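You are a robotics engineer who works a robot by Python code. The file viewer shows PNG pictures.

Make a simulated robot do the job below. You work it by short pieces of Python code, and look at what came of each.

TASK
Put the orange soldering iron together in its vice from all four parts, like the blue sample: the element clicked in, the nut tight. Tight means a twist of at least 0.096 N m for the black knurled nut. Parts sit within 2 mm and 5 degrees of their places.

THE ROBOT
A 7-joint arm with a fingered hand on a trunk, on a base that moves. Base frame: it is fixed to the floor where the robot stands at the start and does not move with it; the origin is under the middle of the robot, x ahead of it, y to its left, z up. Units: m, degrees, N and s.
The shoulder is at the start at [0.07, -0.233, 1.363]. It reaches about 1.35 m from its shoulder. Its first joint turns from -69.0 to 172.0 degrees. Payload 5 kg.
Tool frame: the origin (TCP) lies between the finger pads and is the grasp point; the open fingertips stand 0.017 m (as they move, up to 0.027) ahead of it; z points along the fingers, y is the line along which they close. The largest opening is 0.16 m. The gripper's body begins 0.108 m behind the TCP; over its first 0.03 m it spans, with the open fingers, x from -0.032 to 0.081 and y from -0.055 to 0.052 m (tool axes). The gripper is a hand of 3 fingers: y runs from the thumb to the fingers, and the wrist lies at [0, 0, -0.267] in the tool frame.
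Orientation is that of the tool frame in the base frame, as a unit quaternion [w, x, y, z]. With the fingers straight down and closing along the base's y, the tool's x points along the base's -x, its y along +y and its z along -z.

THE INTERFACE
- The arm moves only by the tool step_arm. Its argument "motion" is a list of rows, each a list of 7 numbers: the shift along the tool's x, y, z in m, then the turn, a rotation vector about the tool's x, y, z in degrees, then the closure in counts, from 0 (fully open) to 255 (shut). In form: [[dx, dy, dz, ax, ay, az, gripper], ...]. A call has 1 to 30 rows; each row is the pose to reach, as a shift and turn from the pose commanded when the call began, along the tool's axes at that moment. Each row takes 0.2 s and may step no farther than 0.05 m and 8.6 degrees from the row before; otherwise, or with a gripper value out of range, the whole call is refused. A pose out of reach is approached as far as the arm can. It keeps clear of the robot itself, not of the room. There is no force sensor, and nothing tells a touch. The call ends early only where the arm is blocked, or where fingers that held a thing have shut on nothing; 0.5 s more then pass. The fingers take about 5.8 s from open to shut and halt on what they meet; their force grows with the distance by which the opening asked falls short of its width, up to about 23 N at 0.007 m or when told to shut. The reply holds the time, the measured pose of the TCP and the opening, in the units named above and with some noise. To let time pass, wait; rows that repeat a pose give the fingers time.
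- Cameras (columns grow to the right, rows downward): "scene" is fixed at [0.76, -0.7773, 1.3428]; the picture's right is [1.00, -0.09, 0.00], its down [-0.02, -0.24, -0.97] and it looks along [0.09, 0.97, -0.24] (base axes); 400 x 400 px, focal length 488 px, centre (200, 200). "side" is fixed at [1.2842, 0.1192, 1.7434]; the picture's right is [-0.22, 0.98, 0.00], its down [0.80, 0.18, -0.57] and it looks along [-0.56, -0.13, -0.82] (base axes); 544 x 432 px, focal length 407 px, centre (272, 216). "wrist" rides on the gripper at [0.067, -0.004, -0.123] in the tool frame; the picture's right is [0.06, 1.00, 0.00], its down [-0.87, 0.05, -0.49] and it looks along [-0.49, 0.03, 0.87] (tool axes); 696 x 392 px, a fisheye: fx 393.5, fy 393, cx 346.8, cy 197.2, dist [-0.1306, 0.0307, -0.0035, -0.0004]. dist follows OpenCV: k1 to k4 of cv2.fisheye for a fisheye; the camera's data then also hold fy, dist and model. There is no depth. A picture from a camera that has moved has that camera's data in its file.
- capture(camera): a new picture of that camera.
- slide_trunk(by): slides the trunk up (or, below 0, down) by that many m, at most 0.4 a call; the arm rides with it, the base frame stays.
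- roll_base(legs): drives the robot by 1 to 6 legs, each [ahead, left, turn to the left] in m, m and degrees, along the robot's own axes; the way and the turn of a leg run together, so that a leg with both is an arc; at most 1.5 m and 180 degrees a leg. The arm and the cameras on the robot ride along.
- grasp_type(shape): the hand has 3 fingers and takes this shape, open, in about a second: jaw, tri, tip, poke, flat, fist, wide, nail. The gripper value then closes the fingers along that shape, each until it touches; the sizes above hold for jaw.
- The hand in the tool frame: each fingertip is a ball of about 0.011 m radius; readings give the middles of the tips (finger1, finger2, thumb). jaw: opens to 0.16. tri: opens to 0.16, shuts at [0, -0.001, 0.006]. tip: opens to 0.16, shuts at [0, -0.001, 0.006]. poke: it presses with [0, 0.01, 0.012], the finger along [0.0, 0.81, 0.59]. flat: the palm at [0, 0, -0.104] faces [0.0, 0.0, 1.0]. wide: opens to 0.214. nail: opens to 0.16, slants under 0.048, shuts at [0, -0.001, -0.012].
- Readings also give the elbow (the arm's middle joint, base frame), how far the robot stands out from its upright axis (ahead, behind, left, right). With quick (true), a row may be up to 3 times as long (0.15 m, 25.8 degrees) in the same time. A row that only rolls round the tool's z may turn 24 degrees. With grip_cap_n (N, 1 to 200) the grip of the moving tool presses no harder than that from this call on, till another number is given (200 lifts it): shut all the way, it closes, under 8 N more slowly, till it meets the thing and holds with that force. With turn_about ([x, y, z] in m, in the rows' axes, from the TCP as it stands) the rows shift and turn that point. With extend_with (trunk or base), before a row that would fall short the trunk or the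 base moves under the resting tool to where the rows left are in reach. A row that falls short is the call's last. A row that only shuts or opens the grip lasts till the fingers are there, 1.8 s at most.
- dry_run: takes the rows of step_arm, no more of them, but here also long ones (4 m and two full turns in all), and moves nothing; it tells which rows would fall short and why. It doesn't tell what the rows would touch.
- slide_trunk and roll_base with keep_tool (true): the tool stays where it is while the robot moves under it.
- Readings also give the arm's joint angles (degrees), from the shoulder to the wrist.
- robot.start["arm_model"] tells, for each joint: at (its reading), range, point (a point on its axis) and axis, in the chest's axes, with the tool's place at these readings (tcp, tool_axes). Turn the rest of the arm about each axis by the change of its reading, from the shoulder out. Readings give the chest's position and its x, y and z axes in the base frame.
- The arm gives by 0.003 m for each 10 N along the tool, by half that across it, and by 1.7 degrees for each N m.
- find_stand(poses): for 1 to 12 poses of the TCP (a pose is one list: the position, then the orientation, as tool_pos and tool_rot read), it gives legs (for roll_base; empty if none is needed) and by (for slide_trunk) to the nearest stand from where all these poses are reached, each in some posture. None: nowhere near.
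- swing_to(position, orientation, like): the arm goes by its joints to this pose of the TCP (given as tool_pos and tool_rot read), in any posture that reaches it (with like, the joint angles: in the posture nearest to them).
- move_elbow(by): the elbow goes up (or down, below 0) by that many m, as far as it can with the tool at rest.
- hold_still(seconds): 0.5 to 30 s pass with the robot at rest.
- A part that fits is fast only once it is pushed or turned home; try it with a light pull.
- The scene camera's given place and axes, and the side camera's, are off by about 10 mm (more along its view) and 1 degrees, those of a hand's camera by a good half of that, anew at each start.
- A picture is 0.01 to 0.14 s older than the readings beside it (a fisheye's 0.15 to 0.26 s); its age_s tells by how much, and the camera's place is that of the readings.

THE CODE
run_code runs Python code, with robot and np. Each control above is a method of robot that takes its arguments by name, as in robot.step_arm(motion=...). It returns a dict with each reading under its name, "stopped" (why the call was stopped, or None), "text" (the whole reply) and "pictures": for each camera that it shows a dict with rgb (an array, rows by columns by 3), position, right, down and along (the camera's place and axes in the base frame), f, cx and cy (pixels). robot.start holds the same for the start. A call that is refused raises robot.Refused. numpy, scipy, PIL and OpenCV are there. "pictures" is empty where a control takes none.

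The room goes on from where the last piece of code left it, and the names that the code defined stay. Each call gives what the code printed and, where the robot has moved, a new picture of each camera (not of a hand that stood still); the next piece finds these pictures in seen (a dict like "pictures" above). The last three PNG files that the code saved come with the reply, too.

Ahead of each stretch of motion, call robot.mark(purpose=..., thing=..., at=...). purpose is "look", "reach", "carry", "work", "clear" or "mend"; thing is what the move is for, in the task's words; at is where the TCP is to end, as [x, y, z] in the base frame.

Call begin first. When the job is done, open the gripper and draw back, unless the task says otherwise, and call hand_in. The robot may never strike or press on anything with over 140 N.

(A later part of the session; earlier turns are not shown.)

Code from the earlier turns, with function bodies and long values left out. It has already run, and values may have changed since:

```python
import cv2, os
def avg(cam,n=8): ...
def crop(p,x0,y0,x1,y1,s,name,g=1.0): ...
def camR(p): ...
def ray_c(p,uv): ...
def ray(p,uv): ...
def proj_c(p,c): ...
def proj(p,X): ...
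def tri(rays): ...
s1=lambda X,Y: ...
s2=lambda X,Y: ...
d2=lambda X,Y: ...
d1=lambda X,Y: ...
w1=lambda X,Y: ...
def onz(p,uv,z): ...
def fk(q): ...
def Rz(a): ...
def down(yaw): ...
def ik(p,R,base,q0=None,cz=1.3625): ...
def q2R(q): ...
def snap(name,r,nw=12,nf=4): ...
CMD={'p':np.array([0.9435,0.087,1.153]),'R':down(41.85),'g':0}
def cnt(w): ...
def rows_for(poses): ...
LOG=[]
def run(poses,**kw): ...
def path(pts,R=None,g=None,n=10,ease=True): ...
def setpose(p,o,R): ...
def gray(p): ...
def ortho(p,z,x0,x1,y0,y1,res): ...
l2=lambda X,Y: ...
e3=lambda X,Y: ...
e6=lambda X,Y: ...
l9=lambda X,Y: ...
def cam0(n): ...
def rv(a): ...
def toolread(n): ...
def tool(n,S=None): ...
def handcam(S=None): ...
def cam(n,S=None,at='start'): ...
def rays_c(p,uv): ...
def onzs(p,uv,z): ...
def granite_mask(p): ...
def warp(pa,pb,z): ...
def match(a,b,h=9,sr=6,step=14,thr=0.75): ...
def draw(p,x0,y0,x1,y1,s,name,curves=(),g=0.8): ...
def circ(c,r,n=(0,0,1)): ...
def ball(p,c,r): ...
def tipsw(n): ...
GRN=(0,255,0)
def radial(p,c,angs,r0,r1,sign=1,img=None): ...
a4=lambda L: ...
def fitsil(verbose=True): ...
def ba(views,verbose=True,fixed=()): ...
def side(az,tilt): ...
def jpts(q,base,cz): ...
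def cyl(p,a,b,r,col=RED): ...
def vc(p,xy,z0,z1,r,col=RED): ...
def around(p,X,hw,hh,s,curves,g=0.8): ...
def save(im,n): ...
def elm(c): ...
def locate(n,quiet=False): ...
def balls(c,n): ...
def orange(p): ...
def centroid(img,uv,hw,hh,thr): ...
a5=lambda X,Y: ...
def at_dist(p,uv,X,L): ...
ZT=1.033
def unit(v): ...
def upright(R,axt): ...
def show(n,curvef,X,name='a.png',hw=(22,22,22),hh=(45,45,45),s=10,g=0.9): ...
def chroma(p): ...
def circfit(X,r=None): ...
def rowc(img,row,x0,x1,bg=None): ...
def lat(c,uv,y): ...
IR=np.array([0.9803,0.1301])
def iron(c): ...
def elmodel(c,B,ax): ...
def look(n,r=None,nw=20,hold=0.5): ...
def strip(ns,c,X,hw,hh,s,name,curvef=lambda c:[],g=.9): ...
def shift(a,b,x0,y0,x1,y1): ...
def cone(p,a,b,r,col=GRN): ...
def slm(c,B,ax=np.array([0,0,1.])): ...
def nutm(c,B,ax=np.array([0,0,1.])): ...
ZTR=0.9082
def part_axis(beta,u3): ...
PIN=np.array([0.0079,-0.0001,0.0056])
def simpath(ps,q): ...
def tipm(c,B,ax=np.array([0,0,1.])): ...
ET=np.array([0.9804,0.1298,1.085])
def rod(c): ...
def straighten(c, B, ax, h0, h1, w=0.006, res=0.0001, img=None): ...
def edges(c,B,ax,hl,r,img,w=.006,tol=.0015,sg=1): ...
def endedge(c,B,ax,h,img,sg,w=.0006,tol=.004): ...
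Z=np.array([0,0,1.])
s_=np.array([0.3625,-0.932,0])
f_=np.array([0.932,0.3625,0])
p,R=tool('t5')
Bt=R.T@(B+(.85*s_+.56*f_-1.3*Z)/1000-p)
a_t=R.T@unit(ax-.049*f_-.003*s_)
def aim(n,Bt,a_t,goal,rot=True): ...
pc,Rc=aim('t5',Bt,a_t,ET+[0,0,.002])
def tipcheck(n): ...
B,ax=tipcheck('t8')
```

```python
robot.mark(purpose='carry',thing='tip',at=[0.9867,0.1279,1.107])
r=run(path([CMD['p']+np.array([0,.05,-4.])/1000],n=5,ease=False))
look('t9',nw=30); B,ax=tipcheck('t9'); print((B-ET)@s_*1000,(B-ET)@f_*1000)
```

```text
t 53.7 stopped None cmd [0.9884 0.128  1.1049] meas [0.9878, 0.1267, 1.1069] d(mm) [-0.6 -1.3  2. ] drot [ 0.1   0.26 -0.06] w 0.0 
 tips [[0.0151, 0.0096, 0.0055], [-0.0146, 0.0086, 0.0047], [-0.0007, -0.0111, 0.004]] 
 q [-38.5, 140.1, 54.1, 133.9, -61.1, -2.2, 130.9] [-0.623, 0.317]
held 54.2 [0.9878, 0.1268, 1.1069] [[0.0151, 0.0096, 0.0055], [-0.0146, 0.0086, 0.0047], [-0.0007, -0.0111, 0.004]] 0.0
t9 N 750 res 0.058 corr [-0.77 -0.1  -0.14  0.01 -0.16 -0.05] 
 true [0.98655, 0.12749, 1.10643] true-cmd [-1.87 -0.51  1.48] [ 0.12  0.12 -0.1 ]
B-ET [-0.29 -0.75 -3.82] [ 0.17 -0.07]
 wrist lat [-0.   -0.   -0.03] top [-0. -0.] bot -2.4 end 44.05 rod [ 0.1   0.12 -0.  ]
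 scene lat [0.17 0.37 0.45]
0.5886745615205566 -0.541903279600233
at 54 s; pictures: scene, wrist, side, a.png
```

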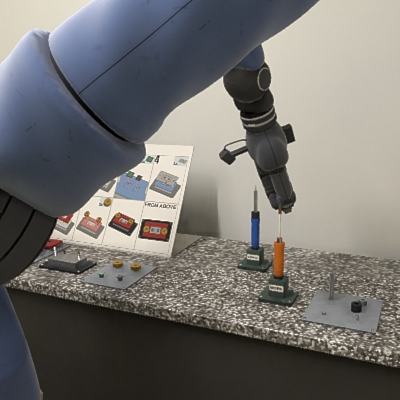

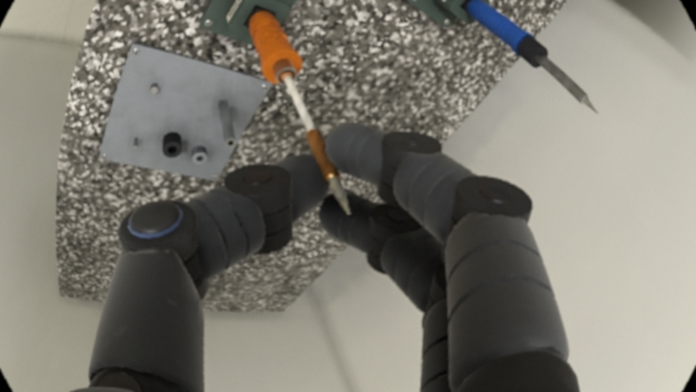

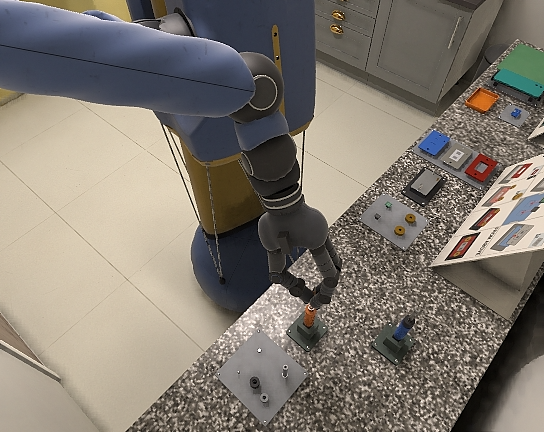

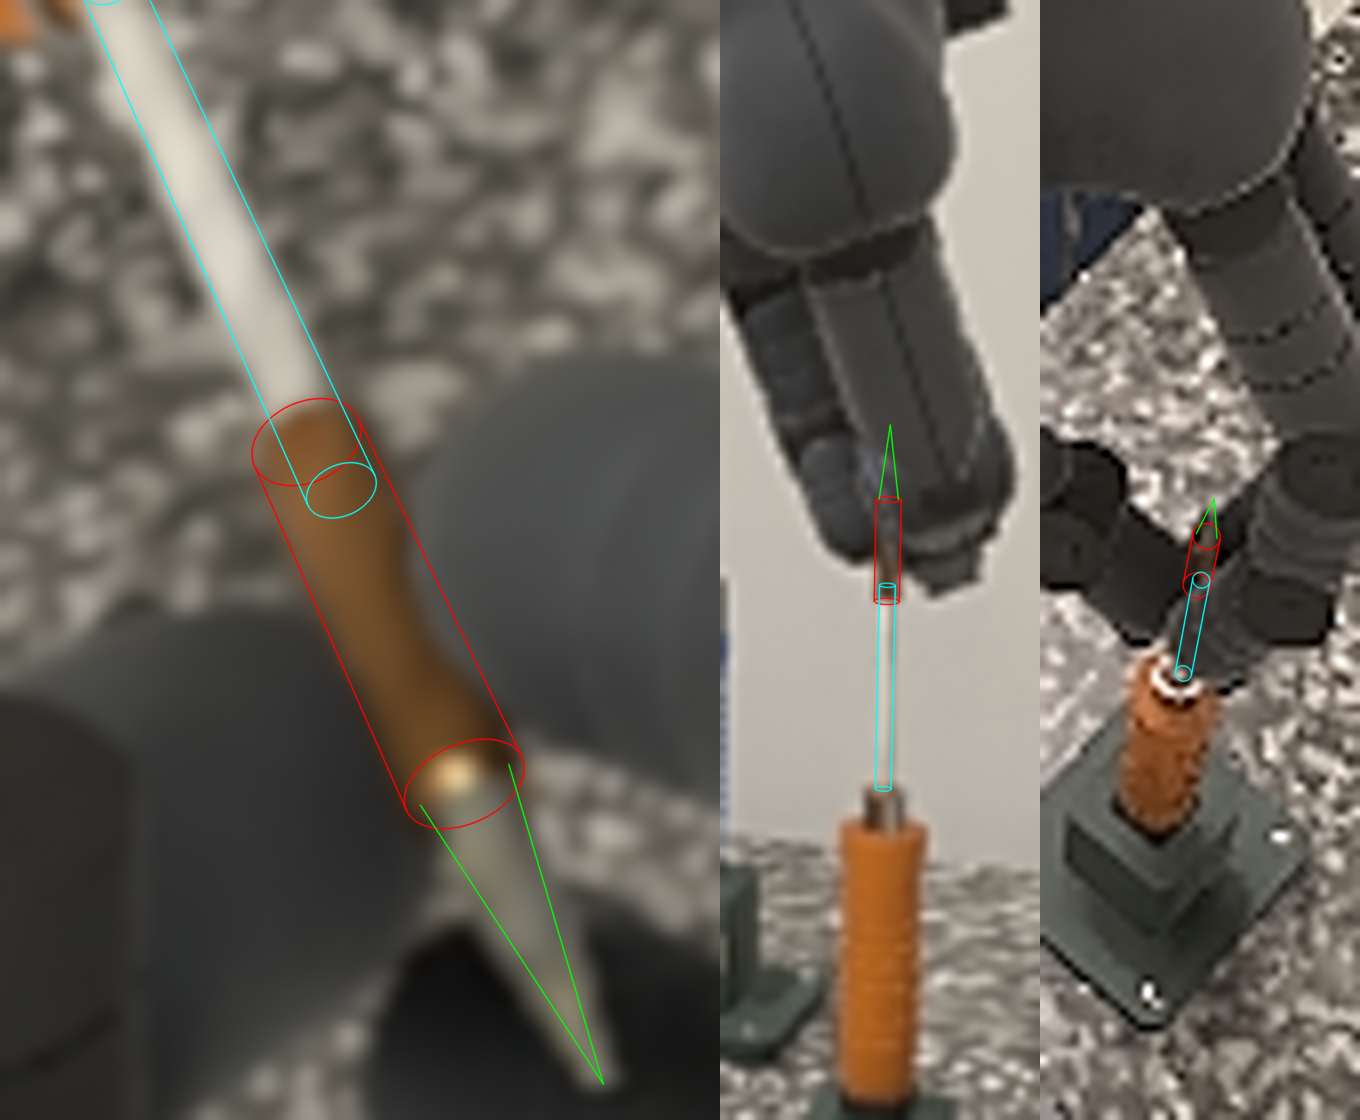

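```python
SA=np.array([0.9688,0.3086])
Xs,e=tri([ray(cam('el7'),(550+848/8,95+636/8)),ray(cam('scene'),(240+(1192-960)/15,178+97/15)),ray(cam('t9'),(597.5,112.5))]); print(Xs,e)
SA=Xs[:2]
def ruler(ims,h0,h1,name,w=161,g=.8,s=1.2):
    im=(255*(np.clip(np.hstack(ims),0,255)/255)**g).astype(np.uint8); im=np.ascontiguousarray(im)
    for i,zz in enumerate(np.arange(h1,h0,-.01)):
        im[i*100,::4]=(0,255,0); cv2.putText(im,'%.2f'%zz,(0,i*100+12),0,.4,(255,0,0))
    im[::6,w//2::w]=(0,255,0); save(cv2.resize(im,None,fx=s,fy=s),name)
ruler([straighten(c,[*SA,1.06],Z,-.05,.06,.014)[0] for c in (cam('el7'),cam('el10'),cam('t9'),cam('scene',at='t9'))]+[straighten(cam('scene',at='t4'),[*IR,1.06],Z,-.05,.06,.014)[0]],1.015,1.12,'a.png',281,s=1)
```

```text
[0.9692 0.3104 1.1031] [np.float64(0.0006980698329987027), np.float64(0.0006175877523478993), np.float64(0.0007899598010452701)]
at 54 s; pictures: a.png
```

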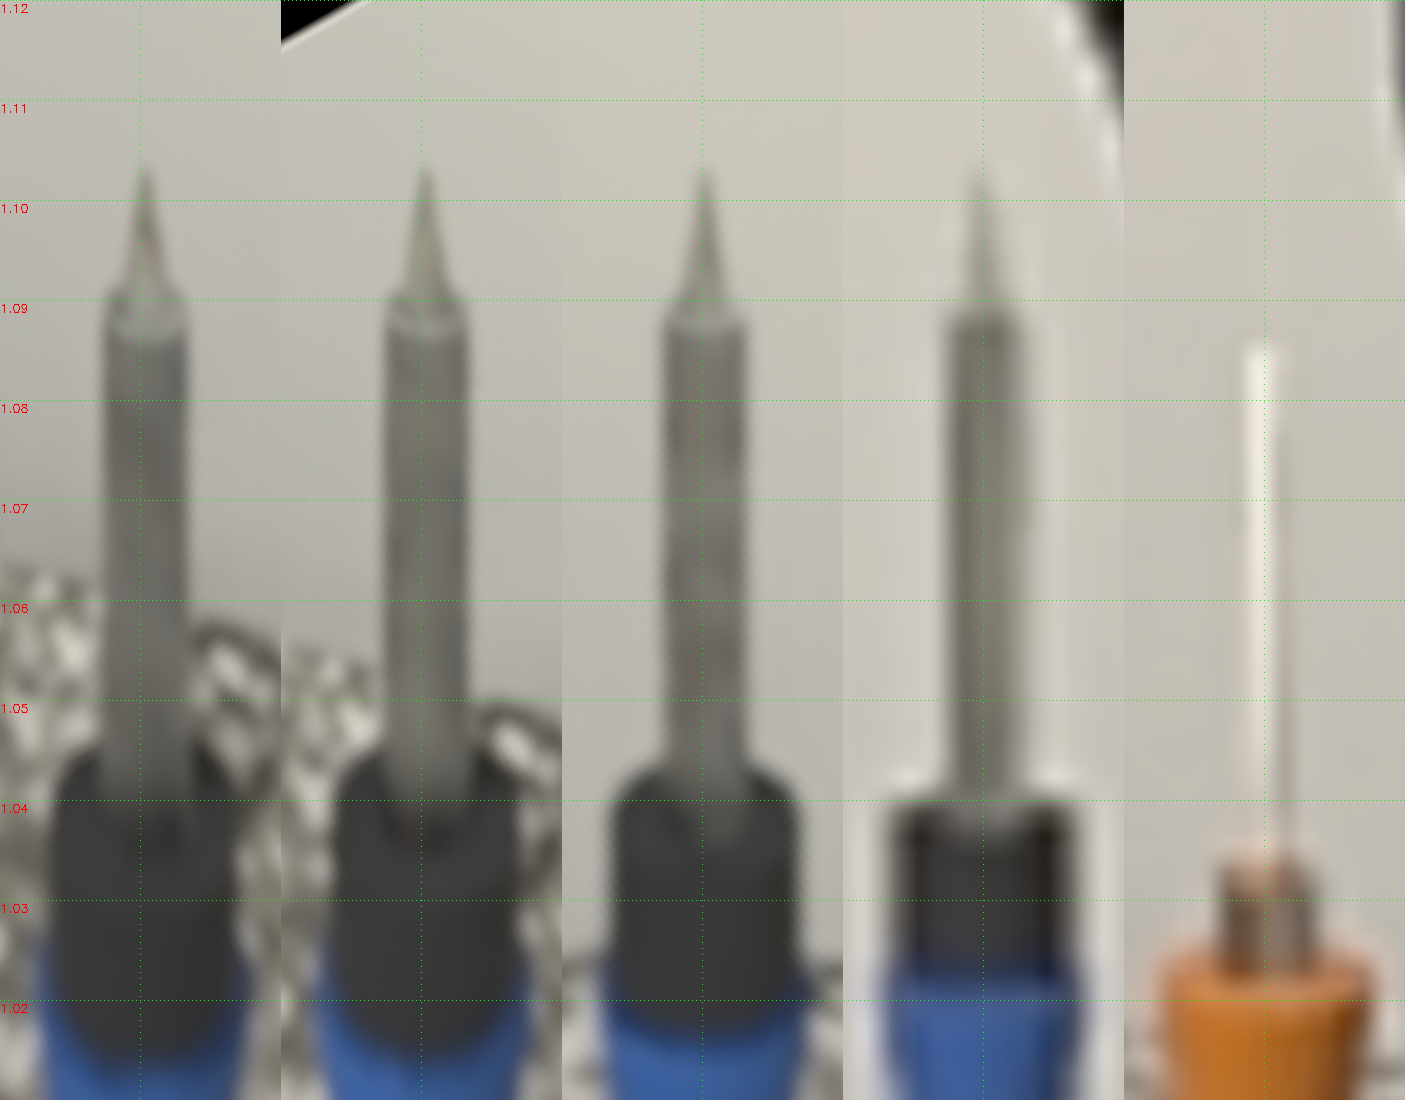

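```python
robot.mark(purpose='carry',thing='tip',at=[0.9867,0.128,1.0858])
r=run(path([CMD['p']+np.array([.2,.55,-4.])/1000,CMD['p']+np.array([.2,.5,-20.7])/1000],n=9))
look('t10',nw=30); B,ax=tipcheck('t10')
```

```text
t 56.1 stopped None cmd [0.9886 0.1285 1.0842] meas [0.9875, 0.128, 1.0856] d(mm) [-1.1 -0.5  1.4] drot [ 0.12  0.39 -0.15] w 0.0 
 tips [[0.0151, 0.0096, 0.0055], [-0.0146, 0.0086, 0.0047], [-0.0007, -0.0111, 0.004]] 
 q [-40.1, 140.4, 53.0, 134.4, -60.2, -4.5, 131.2] [-0.623, 0.317]
held 56.6 [0.9872, 0.1281, 1.0854] [[0.0151, 0.0096, 0.0055], [-0.0146, 0.0086, 0.0047], [-0.0007, -0.0111, 0.004]] 0.0
t10 N 755 res 0.059 corr [-0.33 -0.59  0.98  0.1  -0.15 -0.09] 
 true [0.98711, 0.12791, 1.08585] true-cmd [-1.51 -0.58  1.61] [ 0.12  0.13 -0.1 ]
B-ET [  0.27  -0.32 -24.4 ] [ 0.18 -0.07]
 wrist lat [-0.15 -0.15 -0.08] top [-0.13 -0.03] bot -2.35 end 44.1 rod [0.2  0.42 0.12]
 scene lat [0.1  0.2  0.25]
at 57 s; pictures: scene, wrist, side, a.png
```

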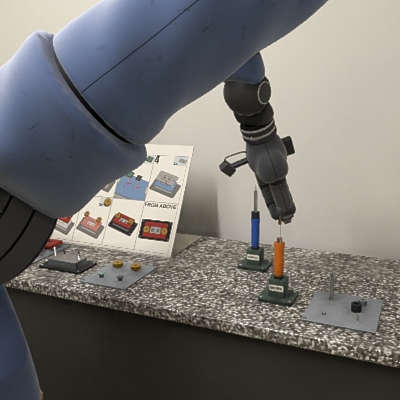

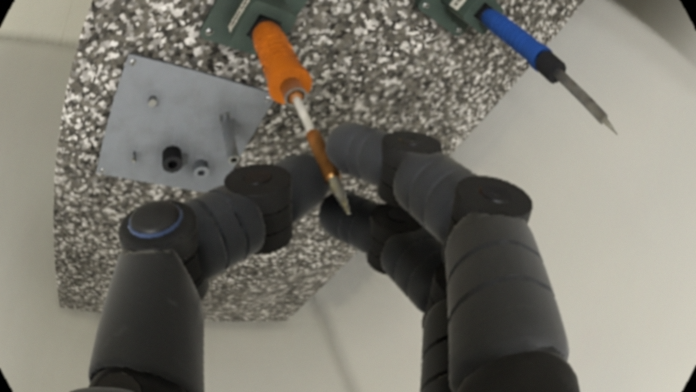

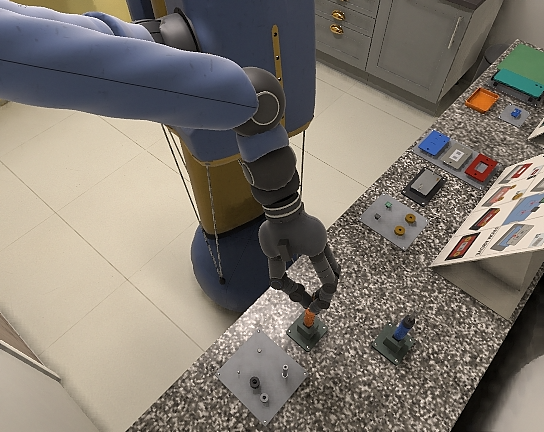

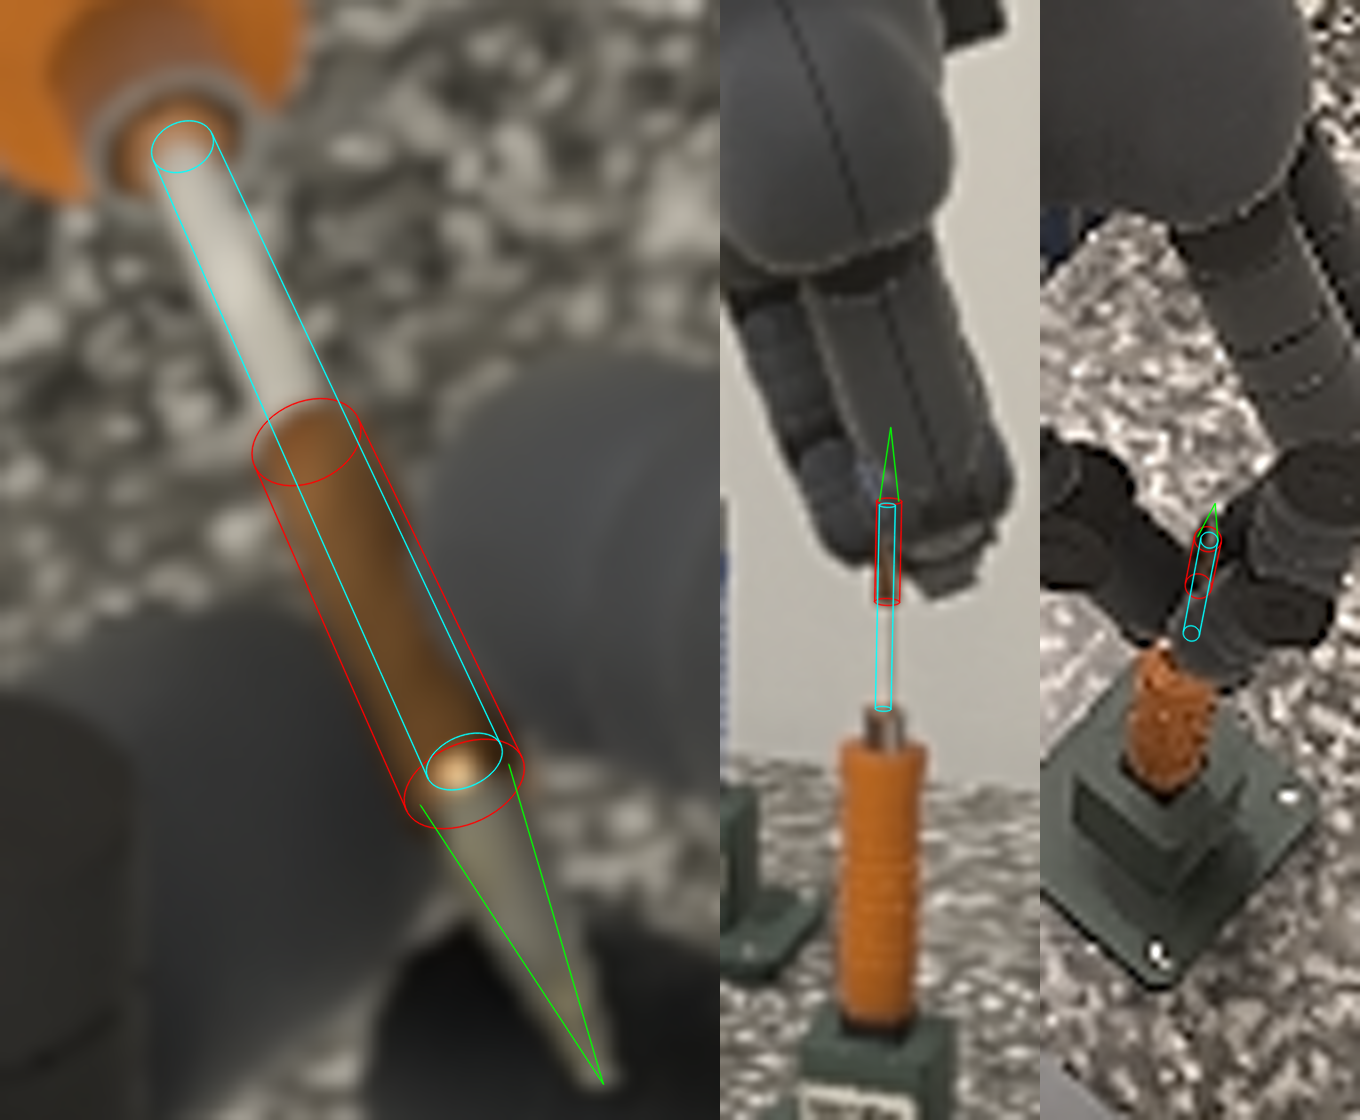

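```python
SL=np.array([1.0795,0.1013])
def handpts():
    P=[]
    for x in (-.035,0,.035):
        for y in (-.055,0,.052):
            for z in np.linspace(-.167,-.108,4): P.append([x,y,z])
    for x in (.05,.085):
        for y in (-.018,.018):
            for z in (-.165,-.12): P.append([x,y,z])
    for x in (-.03,.03):
        for y,z in ((.03,.01),(.045,-.012),(.068,-.045),(.06,-.08)): P+= [[x,y,z],[x*.6,-y,z]]
    return np.array(P)
def clear(ps,xy=IR,top=1.104):
    m=9
    for p,R,g in ps:
        X=handpts()@R.T+p; d=np.hypot(np.linalg.norm(X[:,:2]-xy,axis=1),np.clip(X[:,2]-top,0,None)); m=min(m,d.min())
    return round(m,3)
qn=LOG[-1][1]['joint angles']
for beta in (22,30):
  for yaw in (0,8,16):
    a=part_axis(beta,[15.2,23,1.6]); R_=upright(down(yaw),a); pg=np.array([*SL,ZTR+.040])-R_@PIN
    print(beta,yaw,simpath(path([pg+[0,0,.15],pg],R_,None,5),qn),clear([(pg+[0,0,z],R_,0) for z in np.arange(0,.2,.02)]))
```

```text
22 0 (array([-51., 136.,  45., 124., -55.,  -7., 114.]), np.float64(1.109)) 0.032
22 8 (array([-51., 134.,  45., 124., -53.,  -6., 104.]), np.float64(1.12)) 0.037
22 16 (array([-51., 132.,  44., 123., -51.,  -4.,  95.]), np.float64(1.129)) 0.042
30 0 (array([-52., 135.,  44., 128., -55., -18., 117.]), np.float64(1.113)) 0.028
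30 8 (array([-52., 132.,  44., 128., -51., -17., 105.]), np.float64(1.13)) 0.035
30 16 (array([-52., 128.,  44., 127., -48., -15.,  94.]), np.float64(1.144)) 0.038
at 57 s; pictures: none, as the robot has not moved
```

```python
R0=CMD['R']; p0=CMD['p']+[0,0,-.001]
r=run([(p0,R0,255)])
robot.mark(purpose='clear',thing='tip',at=(p0+[0,0,.05]).tolist())
r=run([(p0,R0,cnt(.017))]+[(p0+[0,0,z/1000],R0,cnt(.017)) for z in (4,14,28,42,52)])
a_t=part_axis(22,[15.2,23,1.6]); RS=upright(down(10),a_t); OFF=np.array([-0.0013,0.0,0.001])
pg=np.array([*SL,ZTR+.040])-RS@PIN
robot.mark(purpose='reach',thing='sleeve',at=pg.tolist())
ps=path([CMD['p']+[.03,-.02,.02],pg+[0.01,-.02,.2],pg-OFF+[0,0,.038]],RS,None,14)
print([clear([q]) for q in ps])
r=run(ps); print(np.array(r['elbow'])@[.868,-.497,0])
p,R=look('s1',nw=30)
ruler([straighten(c,[*SL,ZTR],Z,-.01,.08,.010)[0] for c in (cam('s1'),cam('t1'),cam('t2'),cam('el2'),cam('scene'))]+[straighten(cam('scene',at='s1'),[*IR,1.06],Z,-.04,.05,.010)[0]],.9,.99,'a.png',201,s=1.1)
```

```text
t 57.1 stopped None cmd [0.9886 0.1285 1.0832] meas [0.9863, 0.1278, 1.0846] d(mm) [-2.3 -0.7  1.4] drot [ 0.1   0.26 -0.06] w 0.0 
 tips [[0.0151, 0.0096, 0.0055], [-0.0146, 0.0086, 0.0047], [-0.0007, -0.0111, 0.004]] 
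 q [-40.1, 140.5, 53.0, 134.4, -60.2, -4.7, 131.4] [-0.623, 0.317]
t 59.7 stopped None cmd [0.9886 0.1285 1.1352] meas [0.9871, 0.129, 1.1361] d(mm) [-1.5  0.5  0.9] drot [ 0.1   0.26 -0.06] w 0.0172 
 tips [[0.0148, 0.0192, 0.0055], [-0.0156, 0.0185, 0.006], [0.0, -0.0196, 0.0056]] 
 q [-36.0, 139.9, 54.8, 132.8, -61.8, 1.3, 130.1] [-0.623, 0.317]
[np.float64(0.026), np.float64(0.029), np.float64(0.035), np.float64(0.036), np.float64(0.037), np.float64(0.04), np.float64(0.047), np.float64(0.055), np.float64(0.058), np.float64(0.055), np.float64(0.05), np.float64(0.045), np.float64(0.042), np.float64(0.041)]
t 62.7 stopped None cmd [1.087  0.1008 0.9926] meas [1.0858, 0.1006, 0.9948] d(mm) [-1.2 -0.2  2.2] drot [-0.01 -0.08  0.05] w 0.0172 
 tips [[0.0148, 0.0192, 0.0055], [-0.0156, 0.0185, 0.006], [0.0, -0.0196, 0.0056]] 
 q [-47.5, 133.1, 46.3, 124.2, -55.6, -2.6, 103.3] [-0.623, 0.317]
1.1210465
held 63.2 [1.0857, 0.1007, 0.995] [[0.0148, 0.0192, 0.0055], [-0.0156, 0.0185, 0.006], [0.0, -0.0196, 0.0056]] 0.0172
s1 N 949 res 0.048 corr [-0.64 -0.65 -0.62  0.03 -0.06 -0.11] 
 true [1.08544, 0.10009, 0.99418] true-cmd [-1.53 -0.67  1.54] [ 0.   -0.07 -0.06]
at 63 s; pictures: scene, wrist, side, a.png
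```

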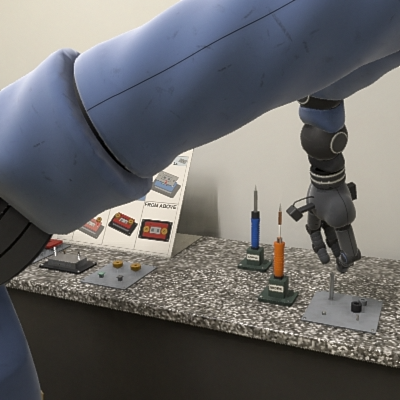

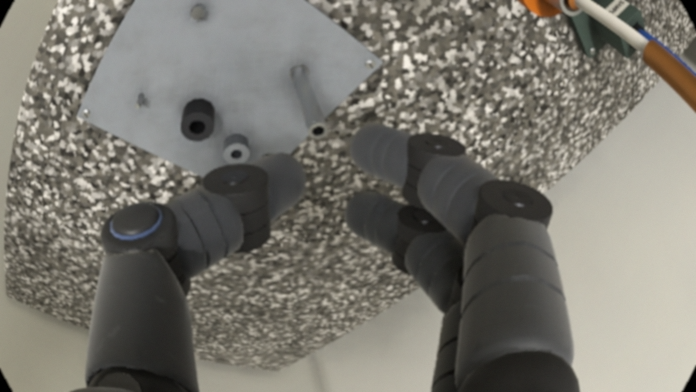

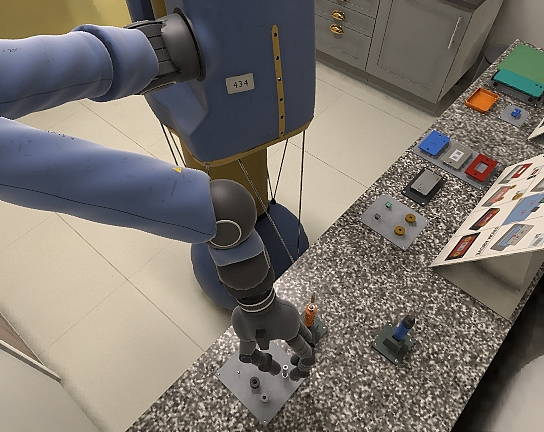

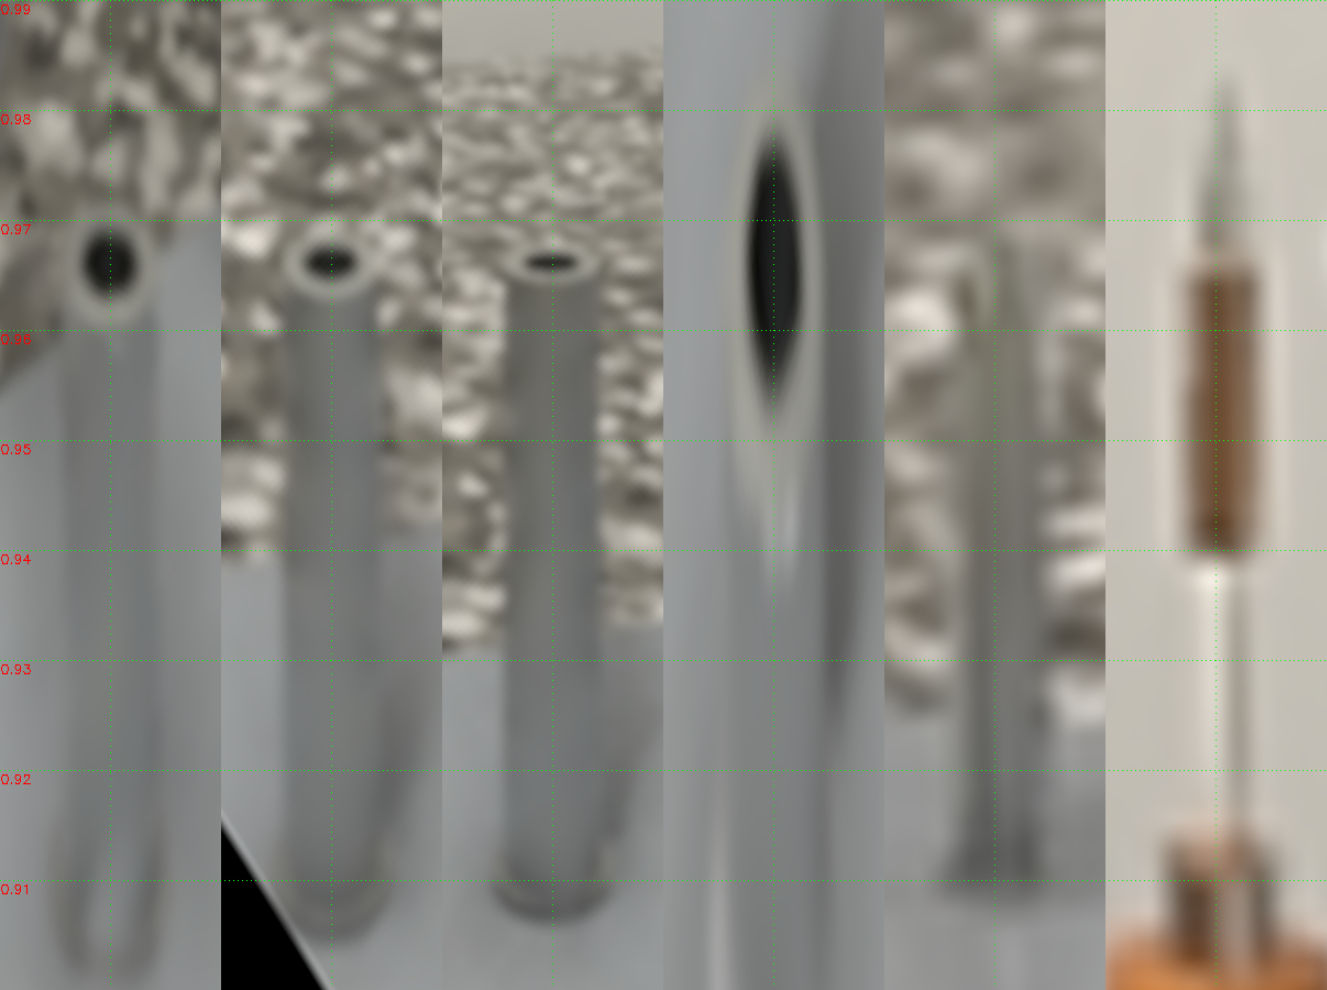

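```python
OFF=np.array([-0.0016,-0.0003,0.0012])
r=run(path([pg-OFF+[0,0,.02],pg-OFF],RS,cnt(.0135),6))
p,R=look('s2')
print('in tool',R.T@(np.array([*SL,ZTR+.040])-p), 'pinch',(p+R@PIN-[*SL,ZTR])*1000)
def slm(c,B,ax=Z): B=np.array(B); return cyl(c,B+ax*.001,B+ax*.056,.0042)[1:]+[(circ(B,.0053,ax),GRN),(circ(B+ax*.056,.0024,ax),GRN)]
cw=cam('s2'); draw(cw,250,70,420,250,6,'a.png',slm(cw,[*SL,ZTR])+balls(cw,'s2'),.7)
```

```text
t 64.9 stopped None cmd [1.0873 0.1011 0.9544] meas [1.0857, 0.1017, 0.9554] d(mm) [-1.6  0.6  1. ] drot [-0.01 -0.08  0.05] w 0.0129 
 tips [[0.0152, 0.0167, 0.0067], [-0.0154, 0.0172, 0.0056], [0.0, -0.0188, 0.0049]] 
 q [-50.6, 133.6, 44.9, 124.3, -53.1, -6.1, 103.1] [-0.623, 0.317]
held 65.4 [1.0858, 0.1017, 0.9554] [[0.0152, 0.0167, 0.0067], [-0.0154, 0.0172, 0.0056], [0.0, -0.0188, 0.0049]] 0.0139
s2 N 927 res 0.057 corr [-0.82 -0.52 -0.19 -0.02 -0.05 -0.08] 
 true [1.08481, 0.10129, 0.95577] true-cmd [-2.46  0.23  1.33] [ 0.01 -0.06 -0.06]
in tool [ 0.0072 -0.0008  0.0058] pinch [-0.8509  0.5409 40.1185]
at 65 s; pictures: scene, wrist, side, a.png
```

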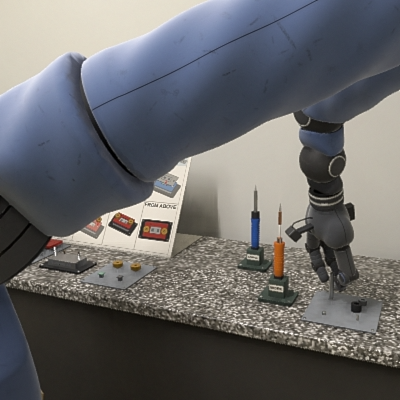

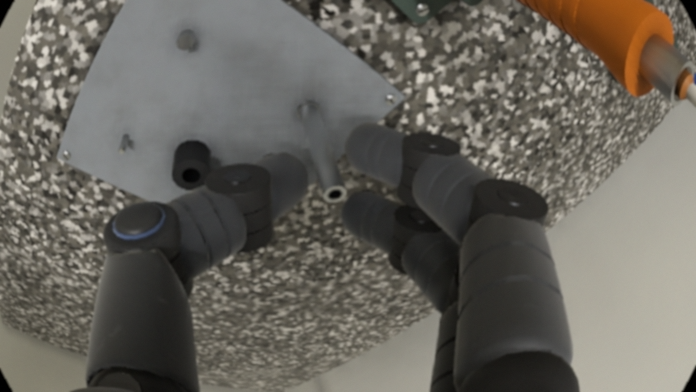

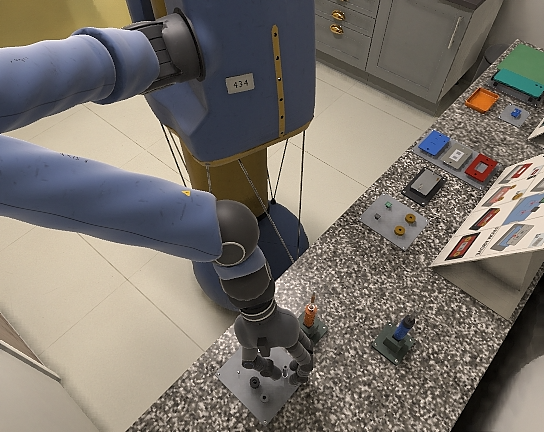

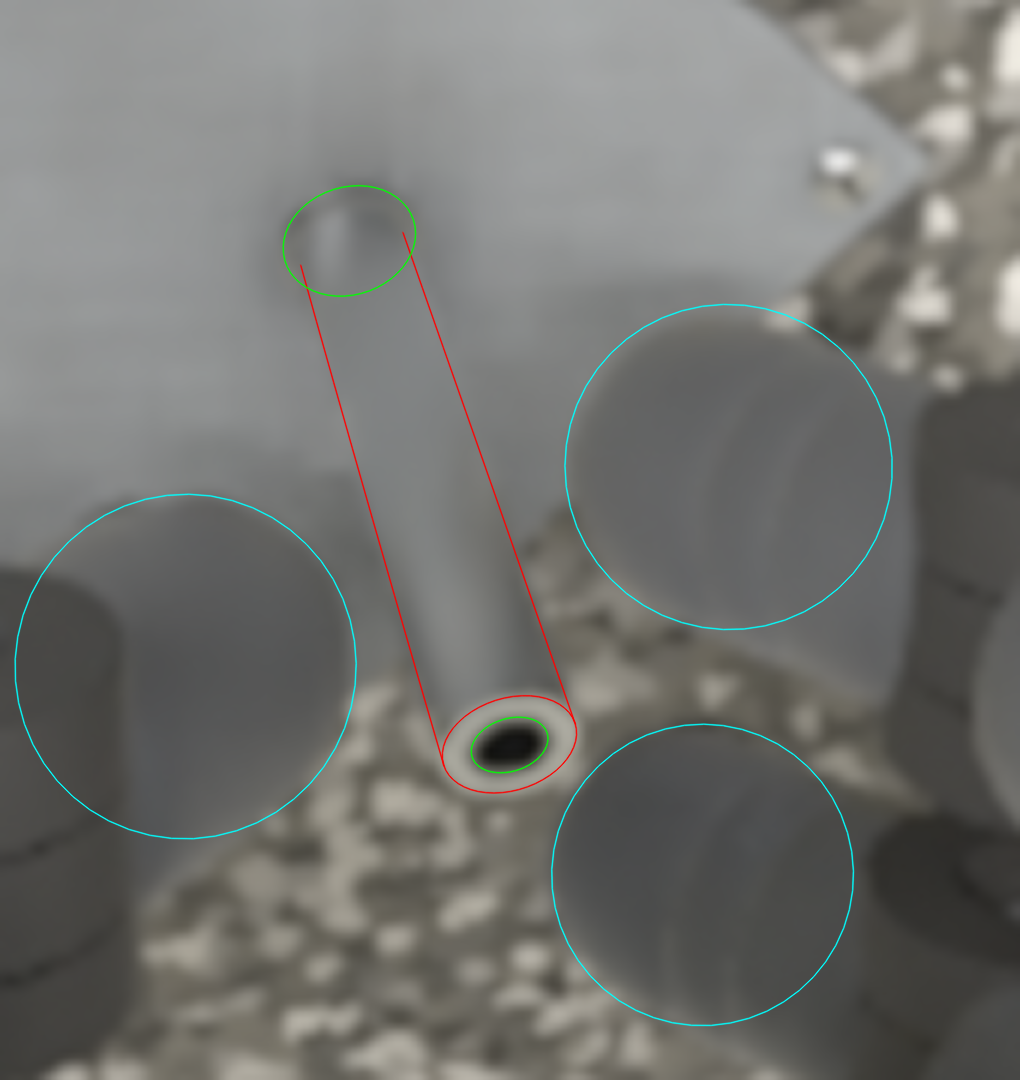

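```python
p1=CMD['p']+[.0006,-.0004,0]
r=run([(p1,RS,CMD['g']),(p1,RS,255)],grip_cap_n=4)
p,R=look('s3')
Bt=R.T@(np.array([*SL,ZTR])-p); a_t=R.T@Z; print(Bt,a_t)
cw=cam('s3'); draw(cw,250,70,420,250,6,'a.png',slm(cw,[*SL,ZTR]),.7)
```

```text
t 66.8 stopped None cmd [1.0879 0.1007 0.9544] meas [1.0879, 0.1018, 0.955] d(mm) [0.  1.1 0.6] drot [-0.01 -0.08  0.05] w 0.0 
 tips [[0.015, 0.0109, 0.0065], [-0.0147, 0.0074, 0.0051], [0.0001, -0.0118, 0.006]] 
 q [-50.6, 133.5, 44.8, 124.1, -53.0, -6.1, 102.9] [-0.623, 0.317]
held 67.3 [1.0879, 0.1018, 0.955] [[0.015, 0.0109, 0.0065], [-0.0147, 0.0074, 0.0051], [0.0001, -0.0118, 0.006]] 0.0
s3 N 893 res 0.053 corr [-1.19 -1.02  0.13 -0.06 -0.1  -0.06] 
 true [1.08627, 0.10125, 0.95519] true-cmd [-1.6   0.59  0.74] [ 0.01 -0.05 -0.06]
[ 0.0198 -0.0104  0.0419] [-0.2838  0.2514 -0.9253]
at 67 s; pictures: scene, wrist, side, a.png
```

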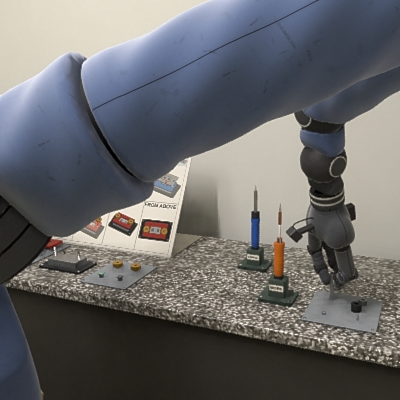

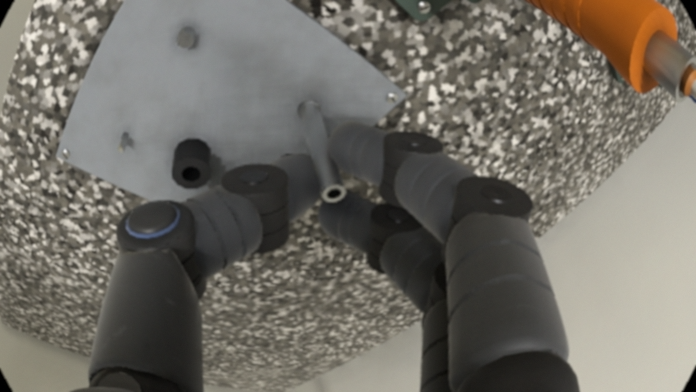

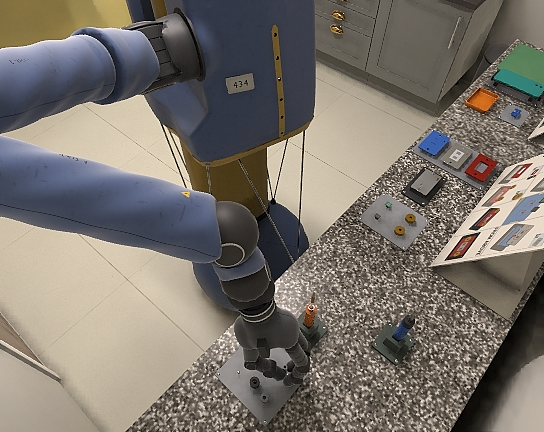

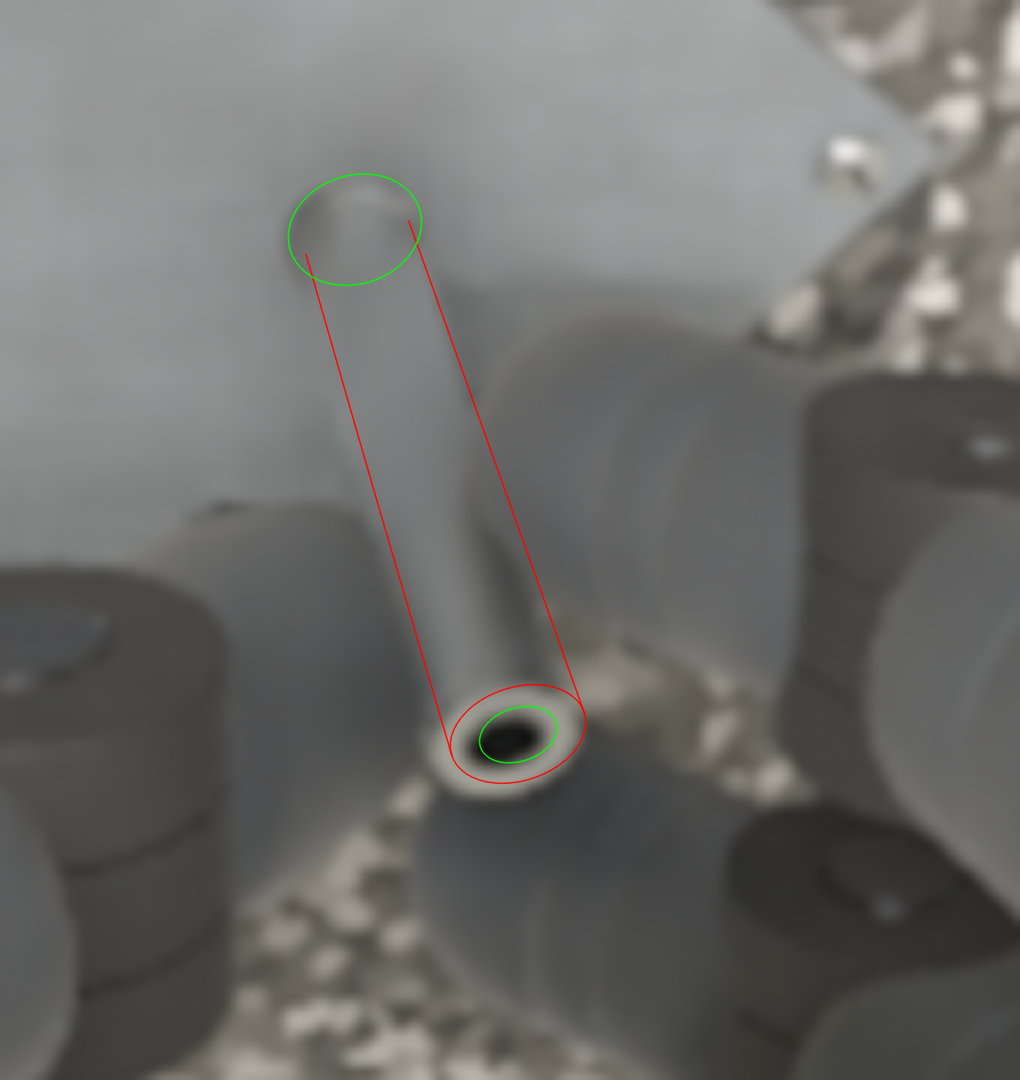

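```python
RS2=upright(down(-2),a_t); OFF=np.array([-0.001,-0.0004,0.0018]); AXY=np.array([0.9807,0.1298]); PT_=np.array([*AXY,1.1035])
pg=PT_+[0,0,.010]-RS2@Bt
robot.mark(purpose='carry',thing='sleeve',at=pg.tolist())
p0=CMD['p'].copy(); up=[(p0+[0,0,z/1000],RS,255) for z in (2,6,13,22,33)]
sv=dict(CMD); CMD['p']=up[-1][0]
ps=path([p0+[0,0,.18],np.array([p0[0]-.01,p0[1],pg[2]+.04]),pg-OFF+[0,0,.035],pg-OFF],RS2,None,19)[2:]
CMD.update(sv)
print([float(clear([q])) for q in ps]); print([((q[0]+q[1]@Bt-PT_)*1000).round().tolist() for q in ps])
r=run(up+ps)
p,R=look('s4',nw=40)
B=p+R@Bt; ax=R@a_t; print((B-PT_)*1000,np.degrees(ax[:2]))
ruler([straighten(c,B,ax,-.06,.07,.010)[0] for c in (cam('s4'),cam('scene',at='s4'),cam('side',at='s4'))]+[straighten(cam('s2'),[*SL,ZTR],Z,-.06,.07,.010)[0]],-.055,.07,'a.png',201,s=1)
```

```text
[0.046, 0.052, 0.059, 0.064, 0.067, 0.066, 0.067, 0.07, 0.071, 0.071, 0.065, 0.059, 0.054, 0.049, 0.046, 0.043, 0.043]
[[100.0, -29.0, -129.0], [99.0, -29.0, -106.0], [98.0, -28.0, -81.0], [95.0, -28.0, -54.0], [89.0, -26.0, -29.0], [82.0, -24.0, -8.0], [71.0, -21.0, 9.0], [59.0, -18.0, 21.0], [46.0, -14.0, 28.0], [33.0, -10.0, 30.0], [21.0, -6.0, 29.0], [12.0, -3.0, 26.0], [6.0, -1.0, 21.0], [3.0, -0.0, 16.0], [1.0, 0.0, 12.0], [1.0, 0.0, 9.0], [1.0, 0.0, 8.0]]
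t 71.9 stopped None cmd [0.9883 0.1287 1.1587] meas [0.9874, 0.1291, 1.1598] d(mm) [-0.9  0.4  1.1] drot [0.04 0.3  0.17] w 0.0 
 tips [[0.015, 0.0109, 0.0065], [-0.0147, 0.0074, 0.0051], [0.0001, -0.0118, 0.006]] 
 q [-35.1, 142.8, 56.0, 127.0, -65.4, 13.0, 128.4] [-0.623, 0.317]
held 72.4 [0.9875, 0.1292, 1.1599] [[0.015, 0.0109, 0.0065], [-0.0147, 0.0074, 0.0051], [0.0001, -0.0118, 0.006]] 0.0
s4 N 813 res 0.053 corr [-0.49 -0.47  0.23 -0.02  0.01 -0.02] 
 true [0.98713, 0.12846, 1.16042] true-cmd [-1.18 -0.29  1.73] [-0.04  0.31  0.13]
[-0.4422  0.0649  9.968 ] [0.3133 0.0367]
at 72 s; pictures: scene, wrist, side, a.png
```

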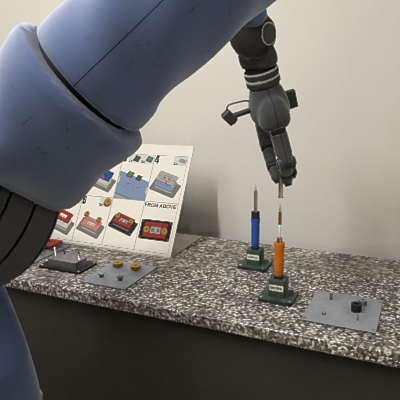

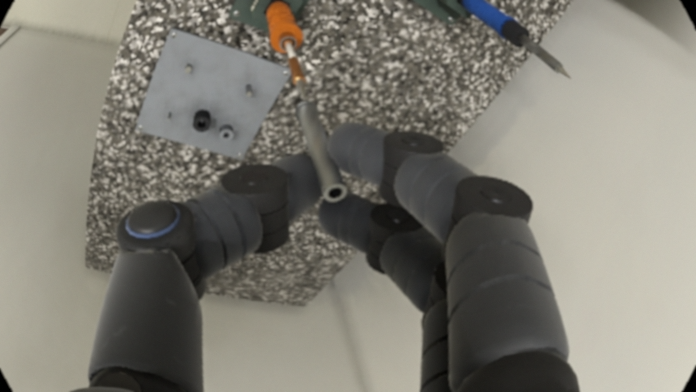

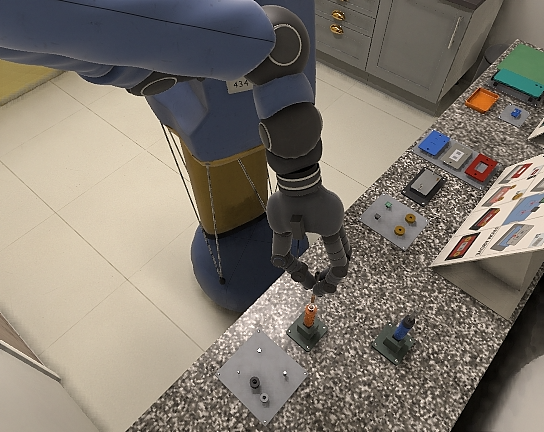

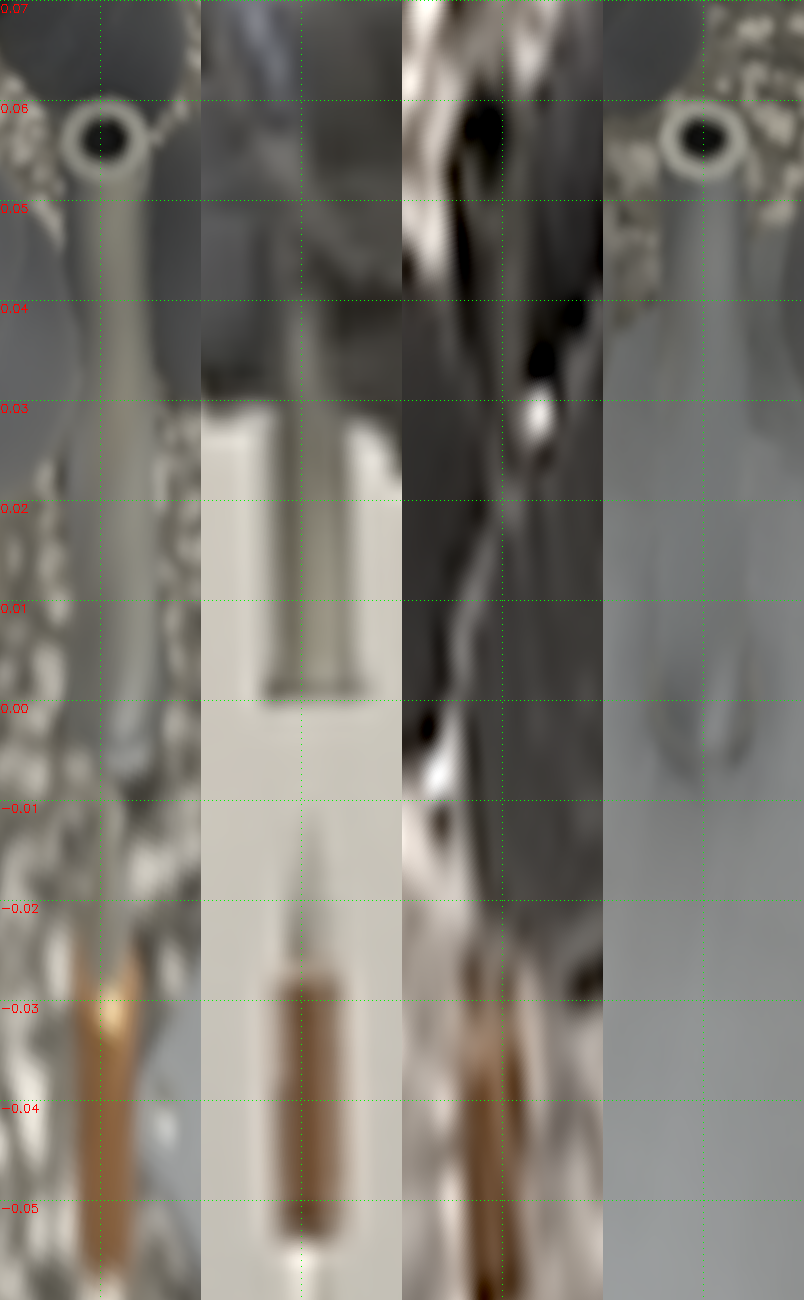

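```python
def slcheck(n,pic=True,hs=(.004,.008,.012,.016,.020,.024)):
    p,R=tool(n); B=p+R@Bt; ax=R@a_t; print('B',((B-[*IR,ZT])*1000).round(2),np.degrees(ax[:2]).round(2))
    cw=cam(n); cs=cam('scene',at=n)
    e=edges(cs,B,ax,hs,.0042,gray(cs),w=.009,sg=-1,tol=.0025); print(' scene sleeve',e[:,3],e[:,4])
    im,h_,w_,s=straighten(cw,B,ax,.052,.060,.004,.0001,gray(cw)); m=np.clip(80-im,0,None)*(np.hypot(h_[:,None]-.056,w_[None])<.0036); print(' top hole',(m.sum(0)@w_/m.sum()*1000).round(2),(m.sum(1)@h_/m.sum()*1000).round(2),s,straighten(cs,B,ax,0,.001)[3])
    if pic: ruler([straighten(c,B,ax,-.04,.07,.012)[0] for c in (cw,cs)],-.035,.07,'a.png',241,s=1)
    return B,ax
B,ax=slcheck('s4',False)
cw=cam('s4'); cs=cam('scene',at='s4'); T0=np.array([*IR,1.06])
print('tip scene',edges(cs,T0,Z,[.003,.007,.011,.015,.019,.023],.003,gray(cs),w=.009,sg=-1)[:,3])
print('tip wrist',edges(cw,T0,Z,[.003,.007,.011,.015,.019,.023],.003,chroma(cw))[:,3])
c1=cam('s1'); print('tip s1',edges(c1,T0,Z,[.002,.005,.008],.003,chroma(c1))[:,3:],straighten(c1,T0,Z,0,.001)[3])
im=straighten(cw,B,ax,-.012,.03,.009,.00004)[0]; im=np.clip((im-60)*2.2,0,255).astype(np.uint8); im[::6,225]=(0,255,0); im[::6,120]=(255,0,0); im[::6,330]=(255,0,0); im[750,::4]=(0,255,0); save(im,'a.png')
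```

```text
B [-0.04 -0.24 80.47] [0.31 0.04]
 scene sleeve [1.25 1.25 1.12 1.05 0.95 0.77] [4.45 4.25 4.22 4.25 4.25 4.17]
 top hole 0.44 56.06 [ 0.2509 -0.968  -0.0008] [ 0.9679 -0.2511 -0.0051]
tip scene [0.65 0.57 0.5  0.6  0.65 0.65]
tip wrist [0.85 0.8  0.77 0.75 0.82 0.75]
tip s1 [[0.32 3.02]
 [0.32 3.02]
 [0.35 3.05]] [ 0.9988  0.0487 -0.    ]
at 72 s; pictures: a.png
```

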